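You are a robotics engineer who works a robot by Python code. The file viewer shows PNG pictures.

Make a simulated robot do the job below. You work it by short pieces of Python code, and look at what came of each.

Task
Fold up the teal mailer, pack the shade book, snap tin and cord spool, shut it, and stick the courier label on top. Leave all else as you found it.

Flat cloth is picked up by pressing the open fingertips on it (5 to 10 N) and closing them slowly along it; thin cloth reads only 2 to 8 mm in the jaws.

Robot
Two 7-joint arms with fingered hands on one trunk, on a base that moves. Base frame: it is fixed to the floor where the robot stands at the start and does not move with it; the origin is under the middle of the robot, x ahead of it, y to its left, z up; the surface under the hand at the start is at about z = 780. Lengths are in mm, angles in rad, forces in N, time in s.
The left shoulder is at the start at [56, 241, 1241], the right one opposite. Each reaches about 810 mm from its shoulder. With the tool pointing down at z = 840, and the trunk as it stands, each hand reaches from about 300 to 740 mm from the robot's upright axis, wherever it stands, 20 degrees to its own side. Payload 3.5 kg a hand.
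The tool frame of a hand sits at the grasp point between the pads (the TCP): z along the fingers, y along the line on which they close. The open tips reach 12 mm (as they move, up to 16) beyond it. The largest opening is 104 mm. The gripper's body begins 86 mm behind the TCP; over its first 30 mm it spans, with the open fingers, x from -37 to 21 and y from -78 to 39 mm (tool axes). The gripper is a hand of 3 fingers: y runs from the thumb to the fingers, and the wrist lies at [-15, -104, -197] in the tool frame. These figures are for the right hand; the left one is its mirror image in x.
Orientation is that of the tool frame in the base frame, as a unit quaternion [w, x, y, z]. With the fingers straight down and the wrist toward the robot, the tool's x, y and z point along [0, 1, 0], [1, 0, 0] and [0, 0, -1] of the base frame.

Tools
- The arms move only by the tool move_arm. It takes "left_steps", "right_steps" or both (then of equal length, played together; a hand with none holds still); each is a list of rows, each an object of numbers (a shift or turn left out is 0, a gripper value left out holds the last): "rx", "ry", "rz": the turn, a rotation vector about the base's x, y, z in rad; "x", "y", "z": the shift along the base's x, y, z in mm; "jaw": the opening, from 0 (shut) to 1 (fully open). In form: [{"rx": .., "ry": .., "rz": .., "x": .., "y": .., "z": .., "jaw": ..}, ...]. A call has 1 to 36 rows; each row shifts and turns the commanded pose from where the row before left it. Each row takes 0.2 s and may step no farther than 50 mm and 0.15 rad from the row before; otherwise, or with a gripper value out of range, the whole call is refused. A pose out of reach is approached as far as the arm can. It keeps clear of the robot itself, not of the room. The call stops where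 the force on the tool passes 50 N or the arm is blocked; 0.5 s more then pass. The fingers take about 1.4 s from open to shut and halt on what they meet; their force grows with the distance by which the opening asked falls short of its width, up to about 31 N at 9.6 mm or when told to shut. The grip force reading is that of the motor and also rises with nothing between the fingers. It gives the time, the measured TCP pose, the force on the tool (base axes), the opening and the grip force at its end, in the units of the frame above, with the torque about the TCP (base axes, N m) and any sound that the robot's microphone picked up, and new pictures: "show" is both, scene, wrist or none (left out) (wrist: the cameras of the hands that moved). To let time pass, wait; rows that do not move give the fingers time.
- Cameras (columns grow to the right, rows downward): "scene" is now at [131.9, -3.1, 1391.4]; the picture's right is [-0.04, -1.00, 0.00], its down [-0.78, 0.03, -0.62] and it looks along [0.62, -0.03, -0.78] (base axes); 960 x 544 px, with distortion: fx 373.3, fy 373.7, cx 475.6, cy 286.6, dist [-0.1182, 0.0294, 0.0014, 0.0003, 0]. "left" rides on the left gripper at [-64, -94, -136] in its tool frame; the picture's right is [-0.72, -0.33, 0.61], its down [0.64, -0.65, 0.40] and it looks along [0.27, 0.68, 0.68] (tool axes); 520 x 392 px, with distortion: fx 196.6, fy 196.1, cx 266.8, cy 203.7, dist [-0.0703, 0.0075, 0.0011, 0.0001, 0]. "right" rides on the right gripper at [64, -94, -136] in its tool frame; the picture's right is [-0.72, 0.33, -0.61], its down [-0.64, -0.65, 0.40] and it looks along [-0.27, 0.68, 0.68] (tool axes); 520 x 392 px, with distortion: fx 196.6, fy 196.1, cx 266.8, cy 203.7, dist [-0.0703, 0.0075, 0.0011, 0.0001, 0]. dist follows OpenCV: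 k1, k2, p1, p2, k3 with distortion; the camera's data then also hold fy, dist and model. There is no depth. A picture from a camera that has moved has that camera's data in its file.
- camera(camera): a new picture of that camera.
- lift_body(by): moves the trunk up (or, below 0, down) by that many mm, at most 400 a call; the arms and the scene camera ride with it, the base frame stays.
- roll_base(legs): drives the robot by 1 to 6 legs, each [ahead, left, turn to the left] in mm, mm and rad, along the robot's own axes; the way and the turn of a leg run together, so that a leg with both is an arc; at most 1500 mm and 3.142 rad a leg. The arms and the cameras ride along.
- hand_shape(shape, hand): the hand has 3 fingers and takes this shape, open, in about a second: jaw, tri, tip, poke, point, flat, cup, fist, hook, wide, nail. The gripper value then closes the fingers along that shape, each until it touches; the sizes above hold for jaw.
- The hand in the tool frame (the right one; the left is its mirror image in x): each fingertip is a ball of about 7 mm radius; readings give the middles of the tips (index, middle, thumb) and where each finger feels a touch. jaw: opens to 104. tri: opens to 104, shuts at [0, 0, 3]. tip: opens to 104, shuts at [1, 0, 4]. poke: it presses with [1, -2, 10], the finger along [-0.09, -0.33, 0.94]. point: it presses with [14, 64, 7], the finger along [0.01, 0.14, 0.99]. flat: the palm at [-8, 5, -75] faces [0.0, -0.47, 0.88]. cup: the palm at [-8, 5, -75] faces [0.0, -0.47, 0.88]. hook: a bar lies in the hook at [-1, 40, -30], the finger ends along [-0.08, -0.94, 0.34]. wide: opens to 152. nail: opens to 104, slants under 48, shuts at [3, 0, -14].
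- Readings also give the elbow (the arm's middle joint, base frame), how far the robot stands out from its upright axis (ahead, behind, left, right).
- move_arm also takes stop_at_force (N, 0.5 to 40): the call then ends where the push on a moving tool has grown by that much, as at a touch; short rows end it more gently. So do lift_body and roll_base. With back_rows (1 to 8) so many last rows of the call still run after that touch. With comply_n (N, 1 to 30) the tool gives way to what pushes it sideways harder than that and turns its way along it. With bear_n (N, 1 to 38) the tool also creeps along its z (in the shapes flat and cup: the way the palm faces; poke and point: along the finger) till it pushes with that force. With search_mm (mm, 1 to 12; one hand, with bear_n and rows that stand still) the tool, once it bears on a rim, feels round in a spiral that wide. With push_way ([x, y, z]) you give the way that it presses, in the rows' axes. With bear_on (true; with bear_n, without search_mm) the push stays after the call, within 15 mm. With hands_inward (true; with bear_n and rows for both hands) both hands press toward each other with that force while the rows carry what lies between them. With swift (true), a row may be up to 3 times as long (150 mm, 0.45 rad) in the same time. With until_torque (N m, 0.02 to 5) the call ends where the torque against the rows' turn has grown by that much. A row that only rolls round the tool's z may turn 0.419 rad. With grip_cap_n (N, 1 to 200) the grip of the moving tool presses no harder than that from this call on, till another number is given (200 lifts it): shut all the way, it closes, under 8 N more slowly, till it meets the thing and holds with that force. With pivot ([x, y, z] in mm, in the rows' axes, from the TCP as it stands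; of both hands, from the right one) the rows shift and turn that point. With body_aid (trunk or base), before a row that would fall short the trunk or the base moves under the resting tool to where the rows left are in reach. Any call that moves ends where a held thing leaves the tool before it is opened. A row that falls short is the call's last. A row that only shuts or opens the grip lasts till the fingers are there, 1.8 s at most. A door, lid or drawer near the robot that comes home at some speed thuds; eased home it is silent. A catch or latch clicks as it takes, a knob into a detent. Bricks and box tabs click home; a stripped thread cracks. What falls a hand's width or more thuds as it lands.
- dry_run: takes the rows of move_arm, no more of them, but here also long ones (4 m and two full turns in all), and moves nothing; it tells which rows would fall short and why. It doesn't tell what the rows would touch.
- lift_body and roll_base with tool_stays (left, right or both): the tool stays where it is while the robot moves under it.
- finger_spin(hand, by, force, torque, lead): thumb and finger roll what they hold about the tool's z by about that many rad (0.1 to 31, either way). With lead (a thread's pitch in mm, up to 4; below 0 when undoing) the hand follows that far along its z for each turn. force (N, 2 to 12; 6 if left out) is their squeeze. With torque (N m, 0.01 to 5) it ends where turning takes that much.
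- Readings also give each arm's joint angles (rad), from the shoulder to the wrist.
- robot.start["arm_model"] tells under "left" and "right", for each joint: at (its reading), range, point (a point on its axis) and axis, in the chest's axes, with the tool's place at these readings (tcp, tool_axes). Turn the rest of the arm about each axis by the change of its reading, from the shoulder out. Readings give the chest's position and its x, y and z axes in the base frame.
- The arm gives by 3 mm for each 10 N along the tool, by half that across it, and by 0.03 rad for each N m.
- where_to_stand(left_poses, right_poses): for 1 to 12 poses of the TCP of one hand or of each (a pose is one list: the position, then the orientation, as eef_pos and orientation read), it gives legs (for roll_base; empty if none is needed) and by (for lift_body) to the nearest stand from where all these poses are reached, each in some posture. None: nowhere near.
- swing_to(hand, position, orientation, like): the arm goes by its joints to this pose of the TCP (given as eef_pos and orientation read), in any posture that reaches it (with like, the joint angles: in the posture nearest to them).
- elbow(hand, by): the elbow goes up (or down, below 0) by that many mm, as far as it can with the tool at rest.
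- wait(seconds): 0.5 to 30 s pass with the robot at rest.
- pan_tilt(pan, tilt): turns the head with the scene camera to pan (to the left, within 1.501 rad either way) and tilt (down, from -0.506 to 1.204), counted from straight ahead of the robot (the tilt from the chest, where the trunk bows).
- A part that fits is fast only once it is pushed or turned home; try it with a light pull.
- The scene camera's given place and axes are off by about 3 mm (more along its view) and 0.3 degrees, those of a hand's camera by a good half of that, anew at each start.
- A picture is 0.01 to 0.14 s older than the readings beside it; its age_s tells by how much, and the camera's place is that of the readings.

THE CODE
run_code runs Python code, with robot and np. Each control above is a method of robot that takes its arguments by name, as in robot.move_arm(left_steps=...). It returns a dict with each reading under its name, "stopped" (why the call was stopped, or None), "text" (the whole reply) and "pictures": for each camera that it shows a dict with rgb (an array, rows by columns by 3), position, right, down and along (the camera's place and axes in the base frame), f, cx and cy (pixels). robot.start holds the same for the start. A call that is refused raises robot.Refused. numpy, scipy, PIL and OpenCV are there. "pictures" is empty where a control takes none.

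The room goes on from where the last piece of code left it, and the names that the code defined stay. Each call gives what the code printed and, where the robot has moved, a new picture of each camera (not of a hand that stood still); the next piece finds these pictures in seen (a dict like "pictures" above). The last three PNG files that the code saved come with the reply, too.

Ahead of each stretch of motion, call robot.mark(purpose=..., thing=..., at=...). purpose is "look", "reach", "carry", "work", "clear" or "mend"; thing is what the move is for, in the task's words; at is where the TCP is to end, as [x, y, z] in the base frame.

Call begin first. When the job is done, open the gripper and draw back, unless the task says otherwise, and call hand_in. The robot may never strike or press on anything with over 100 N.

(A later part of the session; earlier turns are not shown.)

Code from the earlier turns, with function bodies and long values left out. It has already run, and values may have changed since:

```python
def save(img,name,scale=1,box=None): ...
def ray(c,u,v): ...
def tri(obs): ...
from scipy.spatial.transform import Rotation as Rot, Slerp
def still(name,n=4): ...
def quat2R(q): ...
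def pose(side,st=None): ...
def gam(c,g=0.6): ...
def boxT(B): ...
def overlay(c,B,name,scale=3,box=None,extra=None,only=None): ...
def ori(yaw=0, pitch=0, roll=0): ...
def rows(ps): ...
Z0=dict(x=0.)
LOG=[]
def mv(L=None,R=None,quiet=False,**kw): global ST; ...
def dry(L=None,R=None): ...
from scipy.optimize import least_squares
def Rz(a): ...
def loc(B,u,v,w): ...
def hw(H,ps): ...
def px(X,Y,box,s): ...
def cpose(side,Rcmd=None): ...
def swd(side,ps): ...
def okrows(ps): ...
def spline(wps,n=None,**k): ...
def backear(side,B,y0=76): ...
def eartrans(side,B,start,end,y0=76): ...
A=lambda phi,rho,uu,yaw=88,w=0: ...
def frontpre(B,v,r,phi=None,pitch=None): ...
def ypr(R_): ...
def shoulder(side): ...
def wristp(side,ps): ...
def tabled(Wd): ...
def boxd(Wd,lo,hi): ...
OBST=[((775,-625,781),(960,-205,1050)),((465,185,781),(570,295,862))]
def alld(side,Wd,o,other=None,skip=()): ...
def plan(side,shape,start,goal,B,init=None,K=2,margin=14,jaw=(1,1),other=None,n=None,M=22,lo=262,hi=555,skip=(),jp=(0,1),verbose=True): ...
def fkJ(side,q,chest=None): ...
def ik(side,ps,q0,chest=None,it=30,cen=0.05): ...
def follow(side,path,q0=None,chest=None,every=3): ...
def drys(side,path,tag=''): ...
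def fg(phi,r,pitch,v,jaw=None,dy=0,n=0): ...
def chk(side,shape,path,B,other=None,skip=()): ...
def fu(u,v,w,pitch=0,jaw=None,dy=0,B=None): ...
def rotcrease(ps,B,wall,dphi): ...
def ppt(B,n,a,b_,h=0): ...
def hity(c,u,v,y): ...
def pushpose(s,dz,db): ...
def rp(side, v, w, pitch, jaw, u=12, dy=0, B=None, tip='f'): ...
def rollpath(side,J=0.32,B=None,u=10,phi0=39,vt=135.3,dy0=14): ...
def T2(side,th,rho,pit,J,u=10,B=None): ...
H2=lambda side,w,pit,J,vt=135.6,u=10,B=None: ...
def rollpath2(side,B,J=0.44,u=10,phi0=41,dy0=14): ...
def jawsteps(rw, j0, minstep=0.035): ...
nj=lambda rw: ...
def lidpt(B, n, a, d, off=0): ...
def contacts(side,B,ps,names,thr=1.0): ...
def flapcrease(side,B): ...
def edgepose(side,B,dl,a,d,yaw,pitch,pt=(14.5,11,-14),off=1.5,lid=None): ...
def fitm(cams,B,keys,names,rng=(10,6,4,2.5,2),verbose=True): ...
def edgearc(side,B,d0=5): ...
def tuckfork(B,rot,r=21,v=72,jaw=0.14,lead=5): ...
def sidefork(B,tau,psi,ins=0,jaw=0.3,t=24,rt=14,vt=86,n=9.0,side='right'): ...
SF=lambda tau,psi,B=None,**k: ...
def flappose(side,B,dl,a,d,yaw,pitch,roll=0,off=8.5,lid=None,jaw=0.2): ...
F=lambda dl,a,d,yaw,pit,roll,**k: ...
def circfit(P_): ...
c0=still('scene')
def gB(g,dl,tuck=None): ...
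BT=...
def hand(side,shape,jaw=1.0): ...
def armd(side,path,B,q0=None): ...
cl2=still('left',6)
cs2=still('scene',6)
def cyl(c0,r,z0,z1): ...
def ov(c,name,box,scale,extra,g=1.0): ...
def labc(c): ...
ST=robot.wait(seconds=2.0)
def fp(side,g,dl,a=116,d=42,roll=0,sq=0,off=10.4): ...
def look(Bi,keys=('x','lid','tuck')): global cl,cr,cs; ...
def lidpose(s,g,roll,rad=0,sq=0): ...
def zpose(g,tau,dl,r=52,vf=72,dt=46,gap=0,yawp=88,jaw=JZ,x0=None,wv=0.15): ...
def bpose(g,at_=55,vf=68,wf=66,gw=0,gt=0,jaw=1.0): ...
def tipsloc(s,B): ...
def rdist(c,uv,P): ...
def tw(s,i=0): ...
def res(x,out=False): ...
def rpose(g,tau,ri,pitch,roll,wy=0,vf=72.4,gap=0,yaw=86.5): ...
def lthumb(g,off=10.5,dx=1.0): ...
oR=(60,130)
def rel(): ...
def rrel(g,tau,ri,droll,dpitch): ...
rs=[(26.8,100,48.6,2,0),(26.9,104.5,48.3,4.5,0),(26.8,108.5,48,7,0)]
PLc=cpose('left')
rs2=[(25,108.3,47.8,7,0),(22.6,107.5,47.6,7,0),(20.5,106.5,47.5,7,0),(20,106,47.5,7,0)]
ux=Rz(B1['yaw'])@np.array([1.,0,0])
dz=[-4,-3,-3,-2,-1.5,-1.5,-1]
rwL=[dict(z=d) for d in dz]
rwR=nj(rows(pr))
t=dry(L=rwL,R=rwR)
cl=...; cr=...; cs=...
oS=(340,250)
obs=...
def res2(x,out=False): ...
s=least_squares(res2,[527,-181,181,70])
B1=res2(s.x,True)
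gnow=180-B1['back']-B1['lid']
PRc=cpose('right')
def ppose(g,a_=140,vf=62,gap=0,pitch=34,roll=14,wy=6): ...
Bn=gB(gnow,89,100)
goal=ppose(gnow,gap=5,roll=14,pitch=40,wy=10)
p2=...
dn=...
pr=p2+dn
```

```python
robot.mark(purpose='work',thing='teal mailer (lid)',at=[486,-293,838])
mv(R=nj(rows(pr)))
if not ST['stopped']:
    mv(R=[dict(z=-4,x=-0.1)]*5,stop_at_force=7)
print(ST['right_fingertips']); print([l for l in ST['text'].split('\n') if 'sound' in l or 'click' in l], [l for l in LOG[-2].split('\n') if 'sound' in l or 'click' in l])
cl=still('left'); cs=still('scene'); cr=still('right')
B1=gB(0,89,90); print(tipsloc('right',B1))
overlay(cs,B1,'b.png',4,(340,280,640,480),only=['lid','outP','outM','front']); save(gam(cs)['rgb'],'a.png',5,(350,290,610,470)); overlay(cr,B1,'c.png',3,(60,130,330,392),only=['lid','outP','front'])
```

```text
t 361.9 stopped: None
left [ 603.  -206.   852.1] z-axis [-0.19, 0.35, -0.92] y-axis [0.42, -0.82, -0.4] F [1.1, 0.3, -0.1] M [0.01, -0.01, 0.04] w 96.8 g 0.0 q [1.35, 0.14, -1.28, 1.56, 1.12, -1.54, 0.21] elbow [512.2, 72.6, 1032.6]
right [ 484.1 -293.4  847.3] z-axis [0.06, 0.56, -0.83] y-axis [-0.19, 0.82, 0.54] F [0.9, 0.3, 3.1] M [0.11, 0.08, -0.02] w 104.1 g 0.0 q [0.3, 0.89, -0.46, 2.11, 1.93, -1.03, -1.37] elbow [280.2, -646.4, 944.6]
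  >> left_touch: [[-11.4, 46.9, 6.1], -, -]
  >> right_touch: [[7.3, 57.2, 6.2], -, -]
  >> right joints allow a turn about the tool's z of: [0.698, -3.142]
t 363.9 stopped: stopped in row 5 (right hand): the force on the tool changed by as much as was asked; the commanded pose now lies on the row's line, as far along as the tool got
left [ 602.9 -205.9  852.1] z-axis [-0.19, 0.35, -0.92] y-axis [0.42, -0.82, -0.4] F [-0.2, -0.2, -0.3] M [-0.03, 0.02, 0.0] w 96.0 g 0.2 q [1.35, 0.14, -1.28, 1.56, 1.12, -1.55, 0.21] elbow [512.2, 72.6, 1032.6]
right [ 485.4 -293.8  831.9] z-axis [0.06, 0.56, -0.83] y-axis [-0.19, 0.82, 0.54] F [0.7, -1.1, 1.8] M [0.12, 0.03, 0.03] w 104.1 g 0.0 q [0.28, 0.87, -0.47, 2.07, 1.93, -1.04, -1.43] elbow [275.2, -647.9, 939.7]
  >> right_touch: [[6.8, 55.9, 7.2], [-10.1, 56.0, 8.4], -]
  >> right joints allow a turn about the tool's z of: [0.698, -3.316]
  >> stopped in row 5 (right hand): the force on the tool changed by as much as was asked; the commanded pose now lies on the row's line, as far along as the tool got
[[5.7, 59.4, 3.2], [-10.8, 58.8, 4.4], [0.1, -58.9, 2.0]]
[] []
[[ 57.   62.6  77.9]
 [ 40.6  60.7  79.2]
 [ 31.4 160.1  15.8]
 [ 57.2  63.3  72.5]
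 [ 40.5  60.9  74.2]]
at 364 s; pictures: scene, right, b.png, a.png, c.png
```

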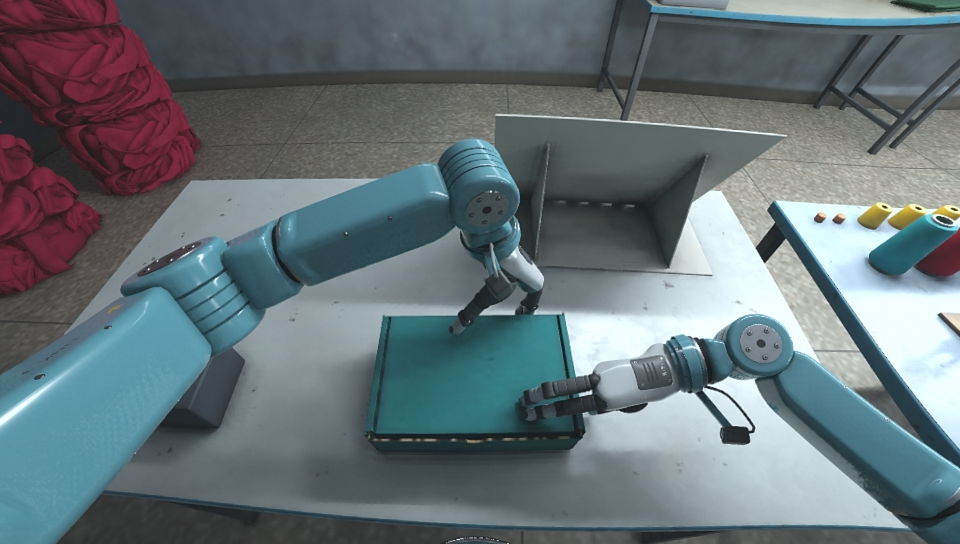

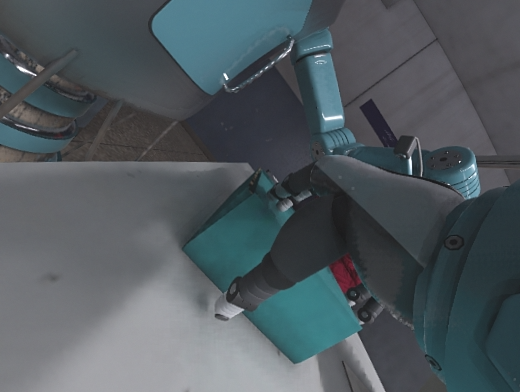

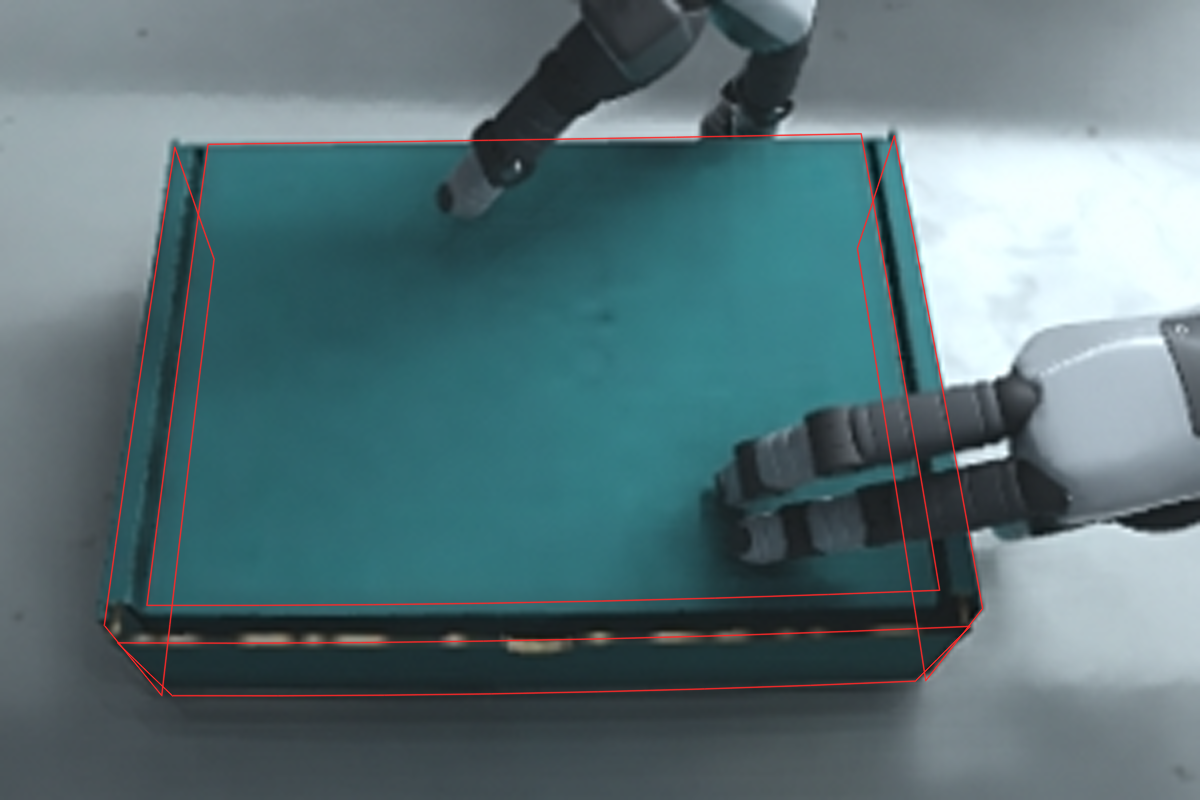

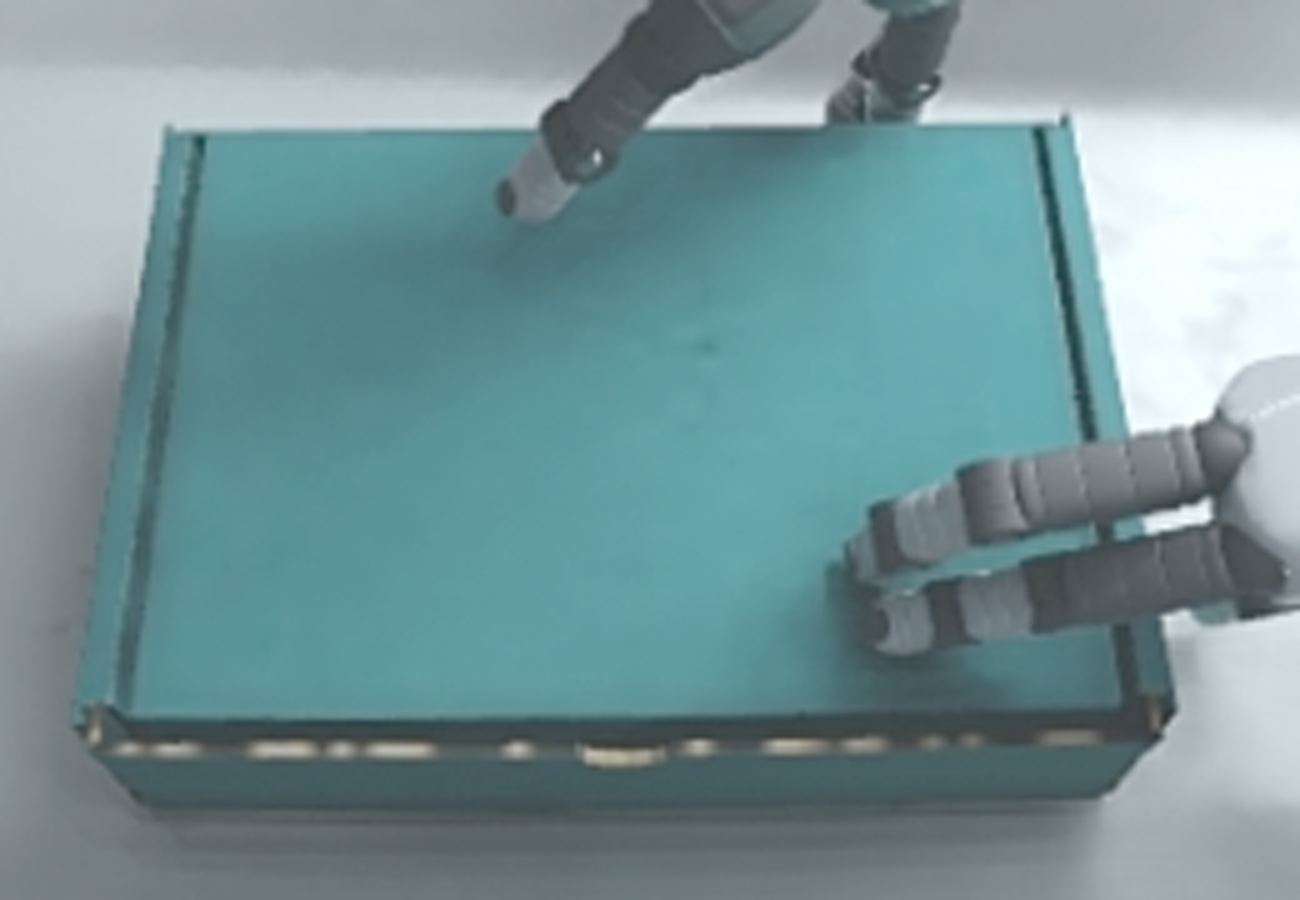

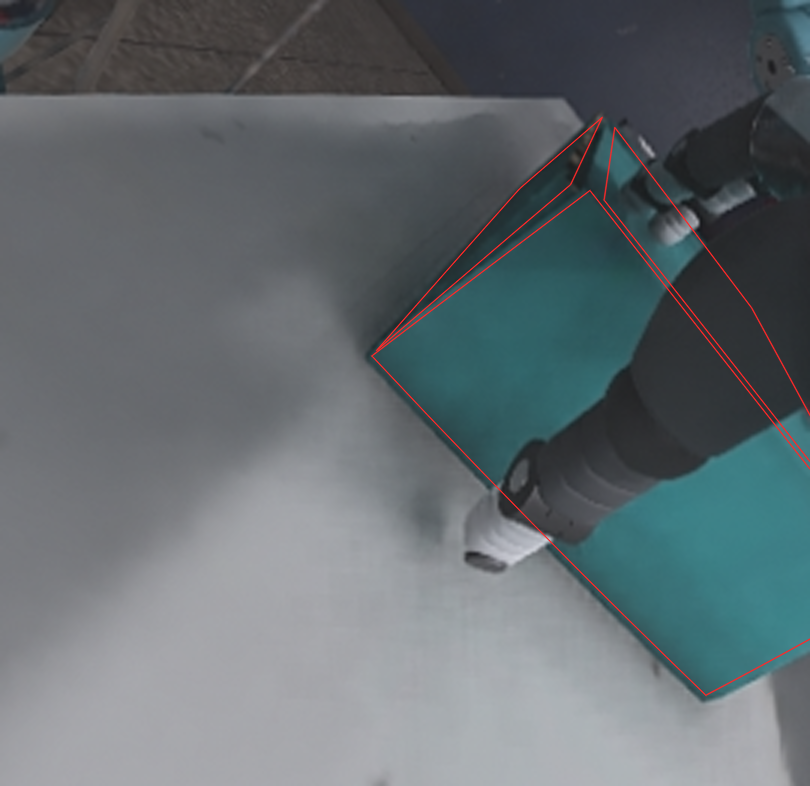

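```python
bq=(285,240,405,335); save(gam(c0)['rgb'],'a.png',11,bq)
bq2=(200,150,320,300); save(gam(cl2)['rgb'],'b.png',8,bq2)
bq3=(75,190,160,285); save(gam(cs2)['rgb'],'c.png',12,bq3)
```

```text
at 364 s; pictures: a.png, b.png, c.png
```

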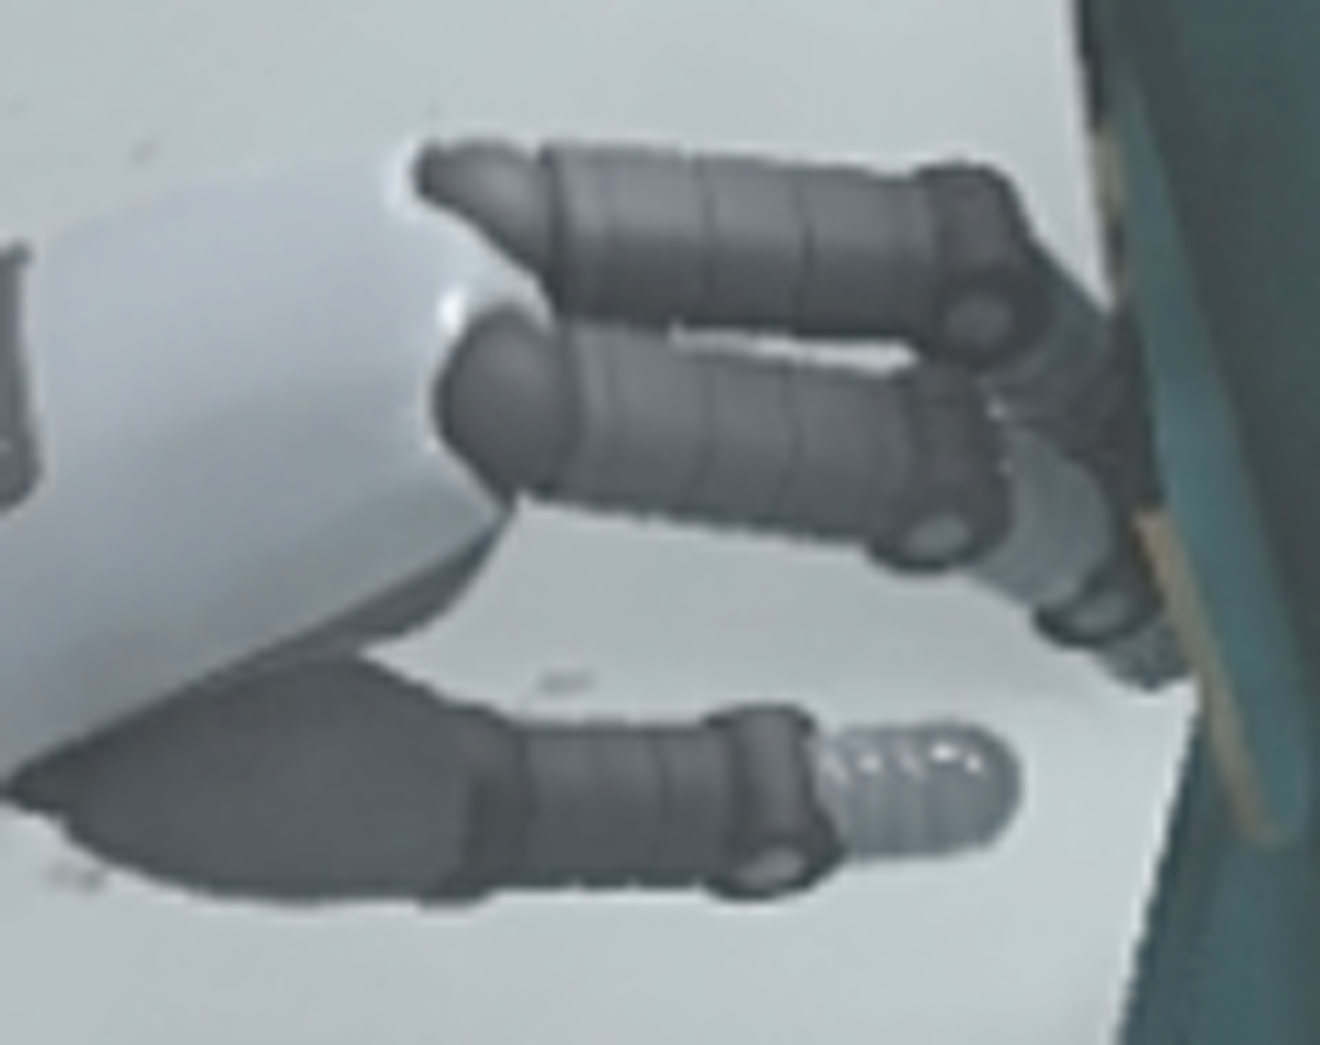

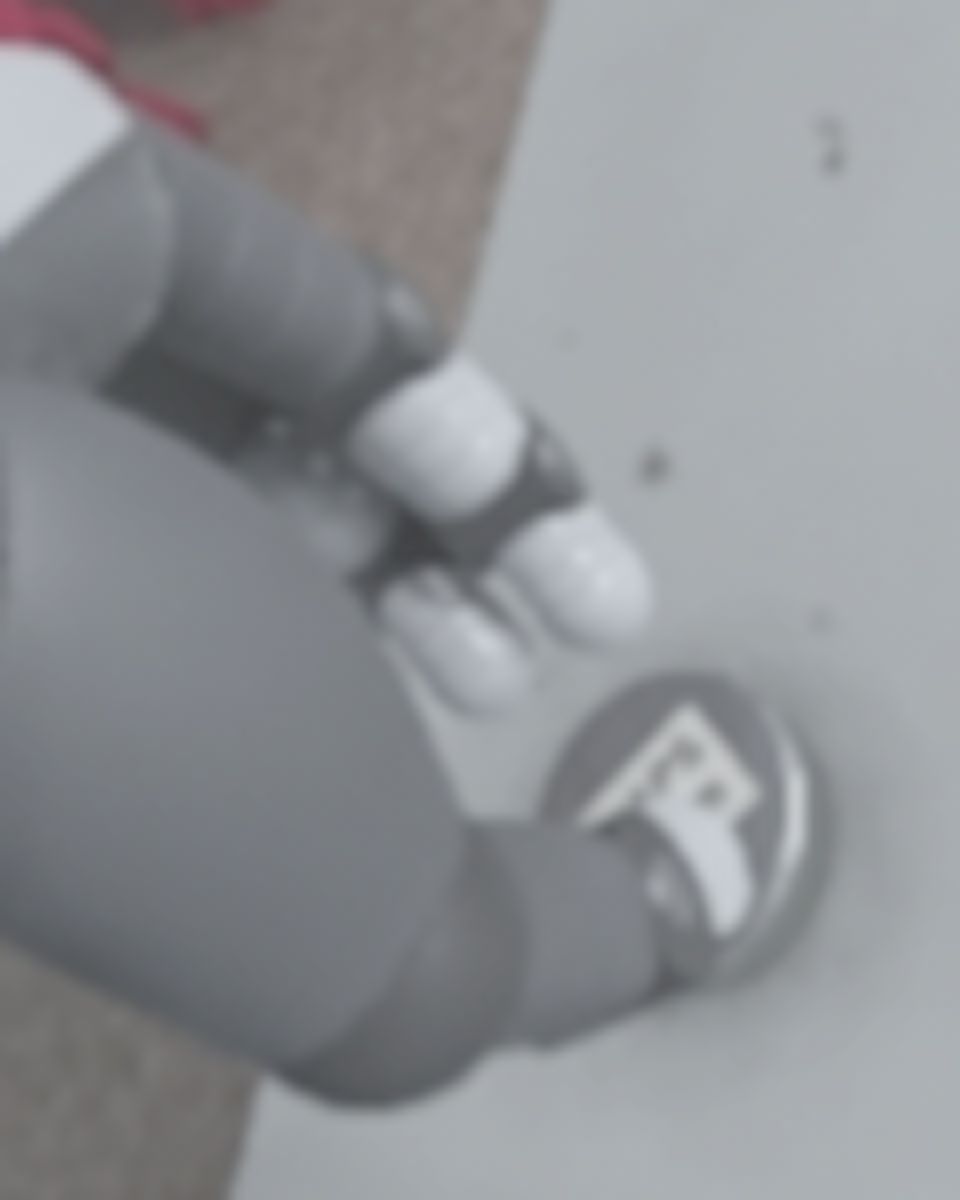

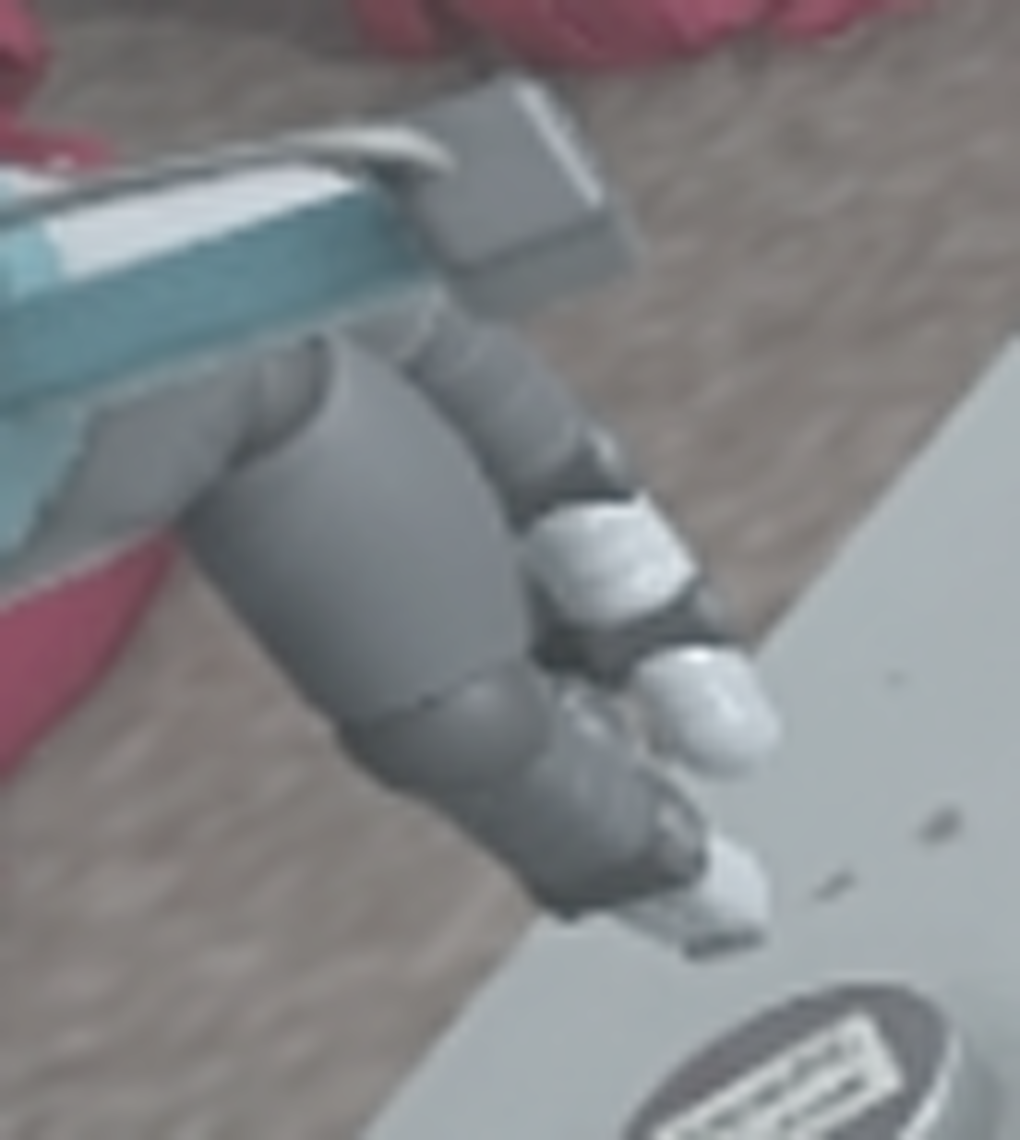

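```python
def intool(c,uv,ps,xt):
    d=ray(c,*uv); d=d[1] if isinstance(d,tuple) else d; p,R_=ps; o=R_.T@(c['position']-p); d=R_.T@d; return (o+d*(xt-o[0])/d[0]).round(1)
ps=(np.array([584.6,-60.7,922.6]),ori(-69.3,46.3,-0.1))
for nm,q,xt in (('PIP',(930,530),-16),('DIP',(1092,610),-14),('thumb IP',(770,865),-9),('thumb tip',(955,790),0),('midPIP',(978,315),3)): print(nm,intool(c0,px(*q,bq,11),ps,xt))
pT=(np.array([713.5,402.7,872.5]),quat2R([0.005,0.444,0.896,0.013]))
for nm,q,q2 in (('PIP',(405,305),(600,450)),('DIP',(548,455),(708,605)),('thumbIP',(668,895),(678,830)),('tip',(590,585),(718,715))):
    P_=tri([(cl2,*px(*q,bq2,8)),(cs2,*px(*q2,bq3,12))]); print(nm,(pT[1].T@(P_[0]-pT[0])).round(1),np.round(P_[1],1), intool(cl2,px(*q,bq2,8),pT,{'PIP':-16,'DIP':-14,'thumbIP':-9,'tip':-6}[nm]))
PLc=cpose('left')
for pit in (-55,-62,-70,-78):
  for yw in (0,15):
    Rg=ori(yw,pit); g=(np.array([592,236,857.])-Rg@np.array([0,0,3.]),Rg)
    path=spline([PLc,(np.array([640,-120,900.]),ori(-50,-30)),(np.array([660,100,890.]),ori(-15,(pit-30)/2)),(g[0]+[45,0,5],Rg),g])
    q,e=None,None; q=follow('left',path,every=0)
    print(pit,yw,swd('left',g),np.round(q,2),end=' '); drys('left',path)
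```

```text
PIP [-16.   30.7 -33.6]
DIP [-14.   24.   -9.3]
thumb IP [ -9.  -29.4 -16.9]
thumb tip [  0.  -20.7   3.8]
midPIP [  3.   43.9 -32. ]
PIP [ -9.1  52.7 -22.4] [1.7 1.7] [-16.   38.3 -33.2]
DIP [-10.5  34.2  -4.5] [1.3 1.3] [-14.   28.9  -9.8]
thumbIP [ -6.1 -28.2 -14.1] [0.7 0.7] [ -9.  -30.8 -18.6]
tip [-4.5 21.8  4.6] [1. 1.] [-6.  20.8  3.6]
-55 0 510 [ 1.6  1.  -1.6  1.2  1.6 -1.7  0.2]  every row is in reach
-55 15 514 [ 1.6  1.  -1.6  1.2  1.7 -1.7  0.4]  every row is in reach
-62 0 534 [ 1.6  0.9 -1.7  1.   1.7 -1.8  0.2]  every row is in reach
-62 15 539 [ 1.6  0.9 -1.6  1.   1.7 -1.8  0.3]  every row is in reach
-70 0 560 [ 1.6  0.7 -1.7  0.8  1.6 -1.9  0. ]  left hand would fall short: row 14 (row 14: the arm is stretched; short by 19.0 mm and 0.087 rad; another posture of the arm reaches the last pose; with body_aid the robot looks for a place from which the rows are in reach)
-70 15 567 [ 1.5  0.7 -1.6  0.7  1.7 -1.9  0.2]  left hand would fall short: row 15, 16 (row 15: the arm is stretched; short by 17.0 mm and 0.087 rad; another posture of the arm reaches the last pose; with body_aid the robot looks for a place from which the rows are in reach)
-78 0 585 [ 1.5  0.5 -1.7  0.3  1.6 -2.  -0.2]  left hand would fall short: row 13, 14, 15 (row 13: the arm is stretched; short by 4.0 mm and 0.017 rad; the last pose is in reach with the trunk moved by -100.0 mm; with body_aid the robot looks for a place from which the rows are in reach)
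-78 15 593 [ 1.5  0.4 -1.6  0.1  1.6 -2.  -0.1]  left hand would fall short: row 14, 15, 16, 17 (row 14: the arm is stretched; short by 7.0 mm and 0.035 rad; the last pose is in reach with the trunk moved by -150.0 mm; with body_aid the robot looks for a place from which the rows are in reach)
at 364 s; pictures: scene
```

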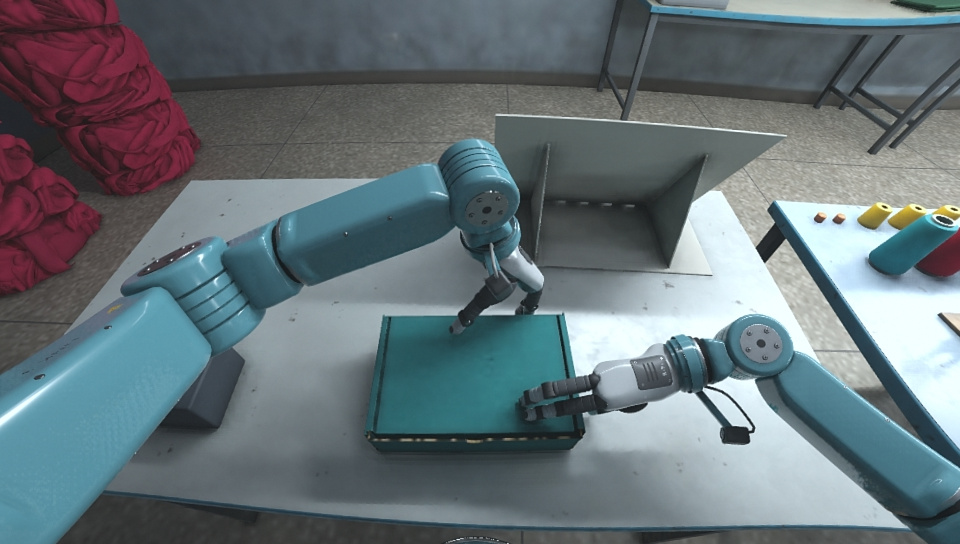

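```python
BT.update(x=524.6,y=-180.5,yaw=181.0); BC=gB(-2,89,92)
OBST[1]=((462,178,781),(582,295,860))
LAB=np.array([(x,y,857.5,1) for x in (590,604) for y in np.linspace(199,274,6)])
PLc=cpose('left'); PRc=cpose('right'); print(PLc[0],PRc[0])
RG=ori(0,-62); preL=(np.array([612,150,858.]),RG,0.3)
a1=(PLc[0]+[7,0,10],PLc[1],1.0)
p2=plan('left','jaw',a1,preL,BC,init=[(np.array([630,-180,925.]),ori(-55,-30)),(np.array([625,20,900.]),ori(-20,-50))],jaw=(1,0.3),margin=20,jp=(0.3,0.9),hi=550)
pl=[PLc+(1.0,)]+p2
waitR=(np.array([487,-315,905.]),ori(89,3),0.42)
b1=(PRc[0]+[0,0,14],PRc[1],1.0)
p3=plan('right','jaw',b1,waitR,BC,init=[(np.array([486,-305,880.]),ori(95,25,-6)),(np.array([487,-315,900.]),ori(91,10))],jaw=(1,0.42),margin=14,jp=(0.45,1))
pr=[PRc+(1.0,),(PRc[0]+[0,0,5],PRc[1],1.0)]+p3
for p in pl: print(p[0].round(),ypr(p[1]).round(),round(p[2],2))
for p in pr: print('R',p[0].round(),ypr(p[1]).round(),round(p[2],2))
rwL=jawsteps(rows(pl),1.0); rwR=jawsteps(rows(pr),1.0); dry(L=rwL,R=rwR); armd('left',pl,BC)
```

```text
[ 604.1 -208.3  853.2] [ 485.4 -293.8  831.9]
13 rows lid:13/460 back:17/457 lid:21/454 lid:24/452 lid:27/452 outM:26/453 back:29/456 outM:32/462 table:43/469 table:45/479 table:42/490 table:40/502 table:37/514 obst:29/526
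6 rows lid:10/338 lid:21/320 lid:30/302 lid:35/287 lid:36/278 lid:37/273 topP:36/272
[ 604. -208.  853.] [-62. -23.  -1.] 1.0
[ 611. -208.  863.] [-62. -23.  -1.] 1.0
[ 613. -188.  864.] [-59. -26.  -0.] 1.0
[ 614. -165.  864.] [-54. -28.  -0.] 1.0
[ 615. -139.  864.] [-50. -31.  -0.] 1.0
[ 616. -111.  864.] [-45. -34.  -0.] 1.0
[617. -80. 864.] [-39. -37.  -0.] 0.93
[617. -49. 864.] [-34. -41.  -0.] 0.83
[617. -16. 863.] [-28. -44.  -0.] 0.72
[617.  16. 862.] [-23. -48.  -0.] 0.62
[616.  47. 861.] [-17. -51.  -0.] 0.52
[615.  77. 860.] [-12. -54.  -0.] 0.42
[614. 104. 860.] [ -8. -57.  -0.] 0.33
[613. 129. 859.] [ -4. -60.  -0.] 0.3
[612. 150. 858.] [ -0. -62.   0.] 0.3
R [ 485. -294.  832.] [97. 33. -9.] 1.0
R [ 485. -294.  837.] [97. 33. -9.] 1.0
R [ 485. -294.  846.] [97. 33. -9.] 1.0
R [ 485. -297.  860.] [96. 29. -8.] 1.0
R [ 486. -301.  874.] [94. 24. -6.] 1.0
R [ 486. -305.  885.] [93. 18. -4.] 0.92
R [ 486. -309.  894.] [91. 13. -3.] 0.72
R [ 487. -312.  900.] [90.  7. -1.] 0.55
R [ 487. -315.  905.] [89.  3.  0.] 0.42
DRY: every row is in reach
left fingertips at the last pose, as now bent (base frame): [[635.0, 146.0, 806.0], [635.0, 163.0, 804.0], [582.0, 152.0, 911.0]]
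right fingertips at the last pose, as now bent (base frame): [[482.0, -256.0, 904.0], [499.0, -256.0, 903.0], [486.0, -374.0, 900.0]]
arm [135, 132, 130, 129, 128, 130, 135, 145, 161, 166, 168, 167, 164, 161, 159]
at 364 s; pictures: scene
```

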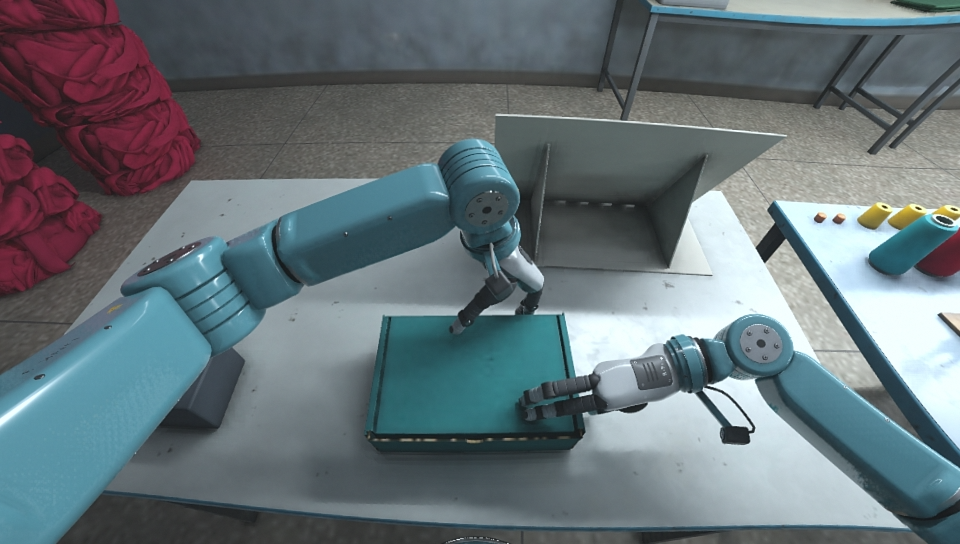

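```python
robot.mark(purpose='reach',thing='courier label',at=[612,150,858])
mv(L=rwL,R=rwR); print(ST['left_fingertips'],ST['right_fingertips'])
cl=still('left',6); cs=still('scene'); cr=still('right')
labpoly=np.array([(488,199,857.5),(604,199.6,857.5),(604,274,857.5),(488,273.4,857.5)])
overlay(cl,None,'a.png',2.5,extra=[labpoly]); overlay(cs,BC,'b.png',4,(340,280,640,480),only=['lid','outP','outM','front']); overlay(cr,BC,'c.png',2,only=['lid','outP','front'])
```

```text
t 367.5 stopped: None
left [611.  152.1 858.2] z-axis [-0.88, 0.0, -0.47] y-axis [0.47, 0.0, -0.88] F [0.4, -0.4, -0.2] M [0.03, 0.0, 0.0] w 32.2 g 0.1 q [1.47, 0.73, -1.39, 1.1, 1.54, -1.88, 0.38] elbow [467.0, 237.5, 1077.8]
right [ 487.1 -315.2  904.8] z-axis [0.0, 0.04, -1.0] y-axis [0.02, 1.0, 0.04] F [0.3, 0.1, -0.6] M [0.03, 0.0, -0.02] w 43.8 g 0.1 q [0.81, 0.91, -0.65, 2.37, 1.51, -1.36, -0.39] elbow [367.5, -650.4, 990.9]
  >> left joints allow a turn about the tool's z of: [0.873, -1.396]
  >> right joints allow a turn about the tool's z of: [0.349, -3.316]
[[-6.3, 21.4, 4.5], [10.9, 23.1, 3.2], [0.1, -23.4, 2.9]] [[6.5, 28.2, 4.1], [-10.8, 28.9, 4.0], [-0.2, -29.5, 2.9]]
at 367 s; pictures: scene, right, left, a.png, b.png, c.png
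```

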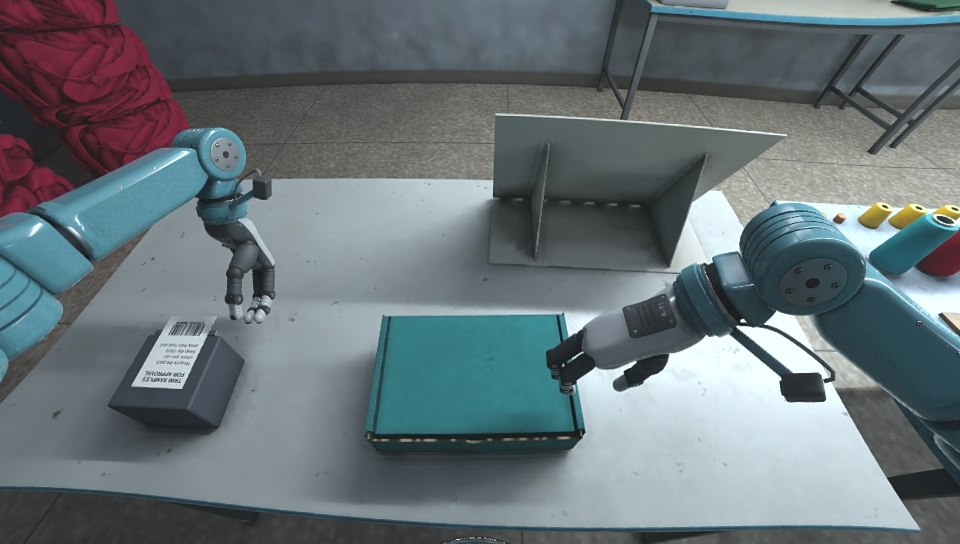

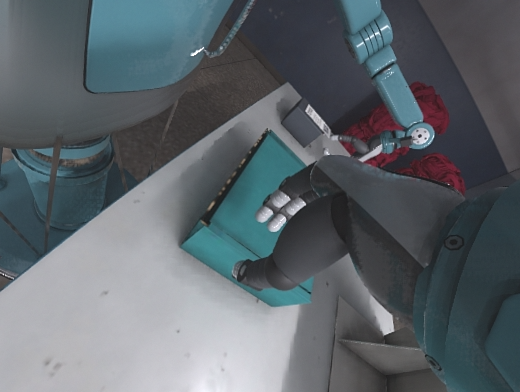

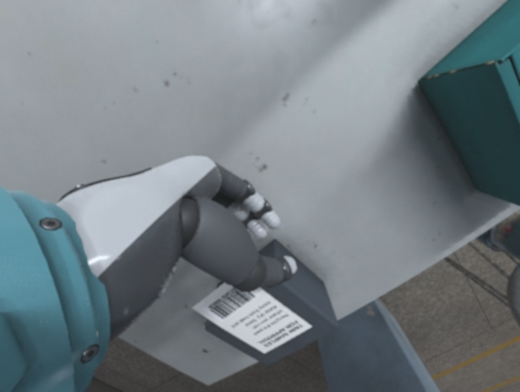

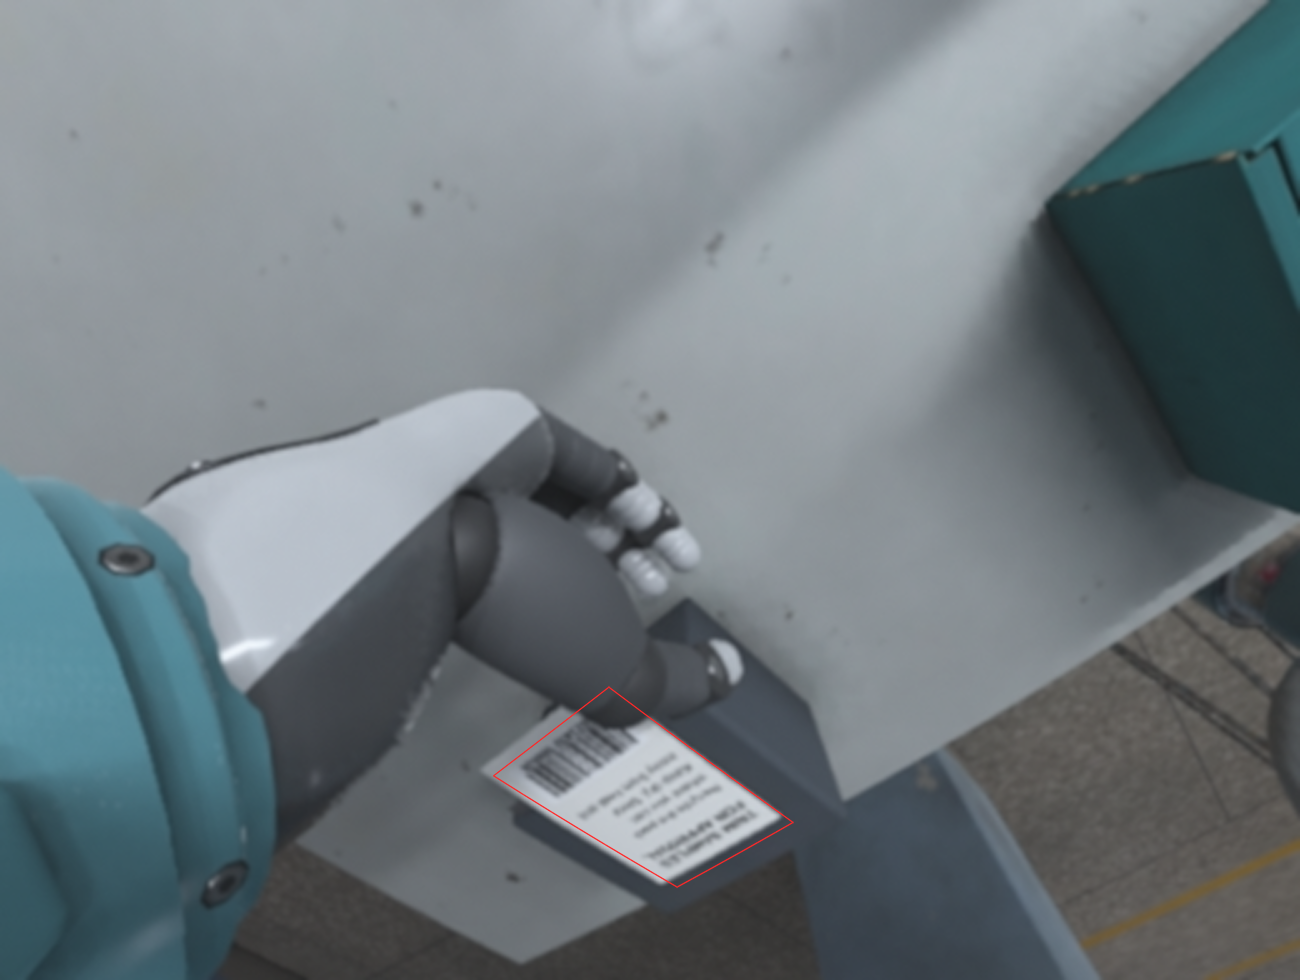

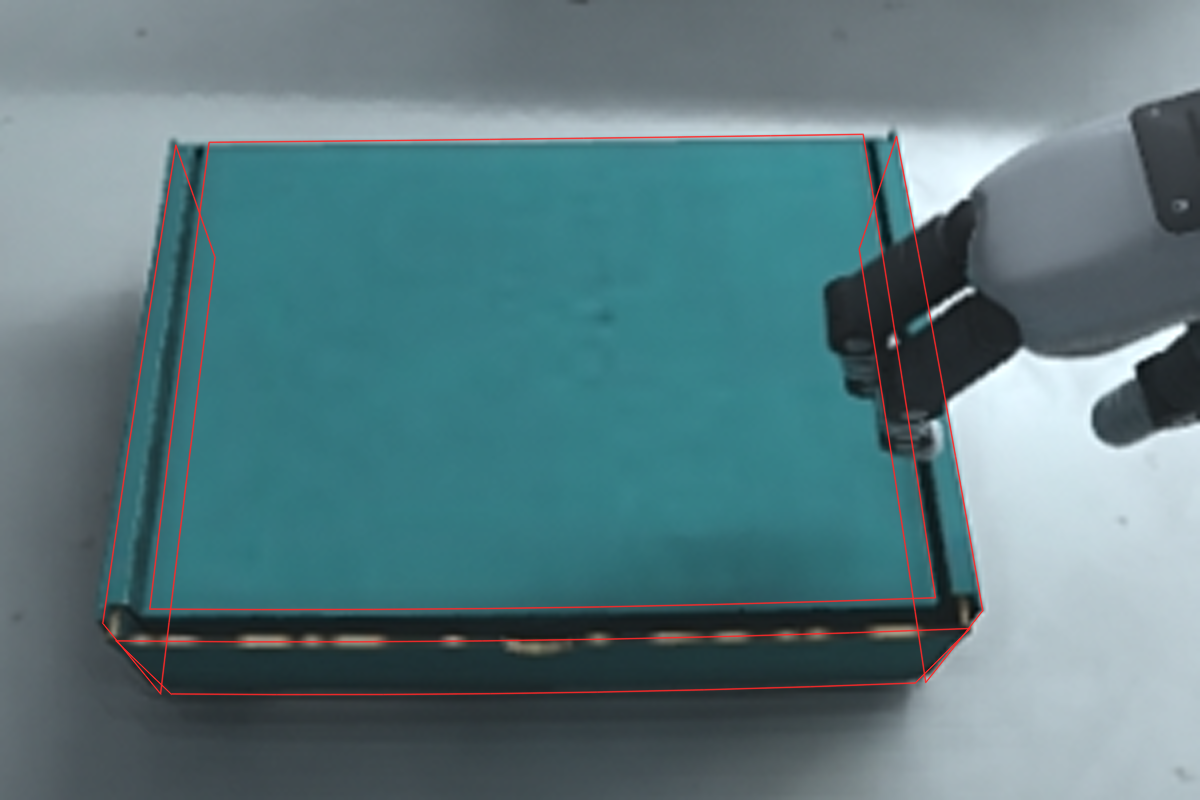

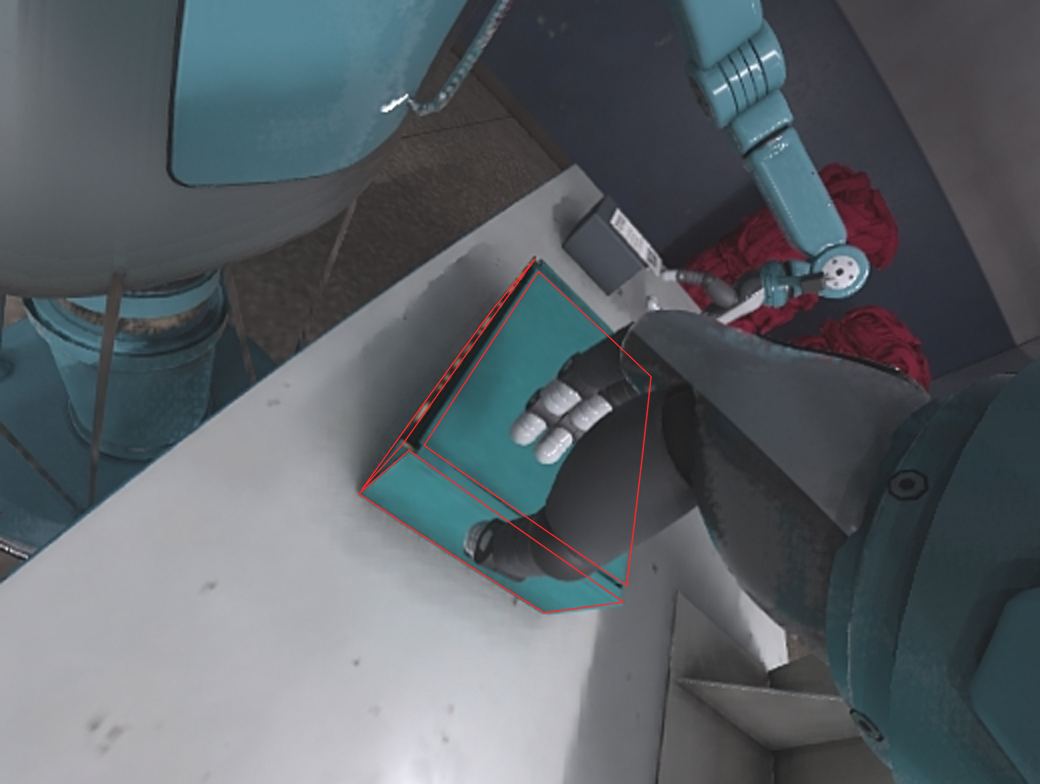

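```python
bh=(180,265,335,375); save(cl['rgb'],'a.png',8,bh); bs=(125,305,255,400); save(cs['rgb'],'b.png',9,bs); bb=(280,90,345,160); save(cr['rgb'],'c.png',14,bb)
```

```text
at 367 s; pictures: a.png, b.png, c.png
```

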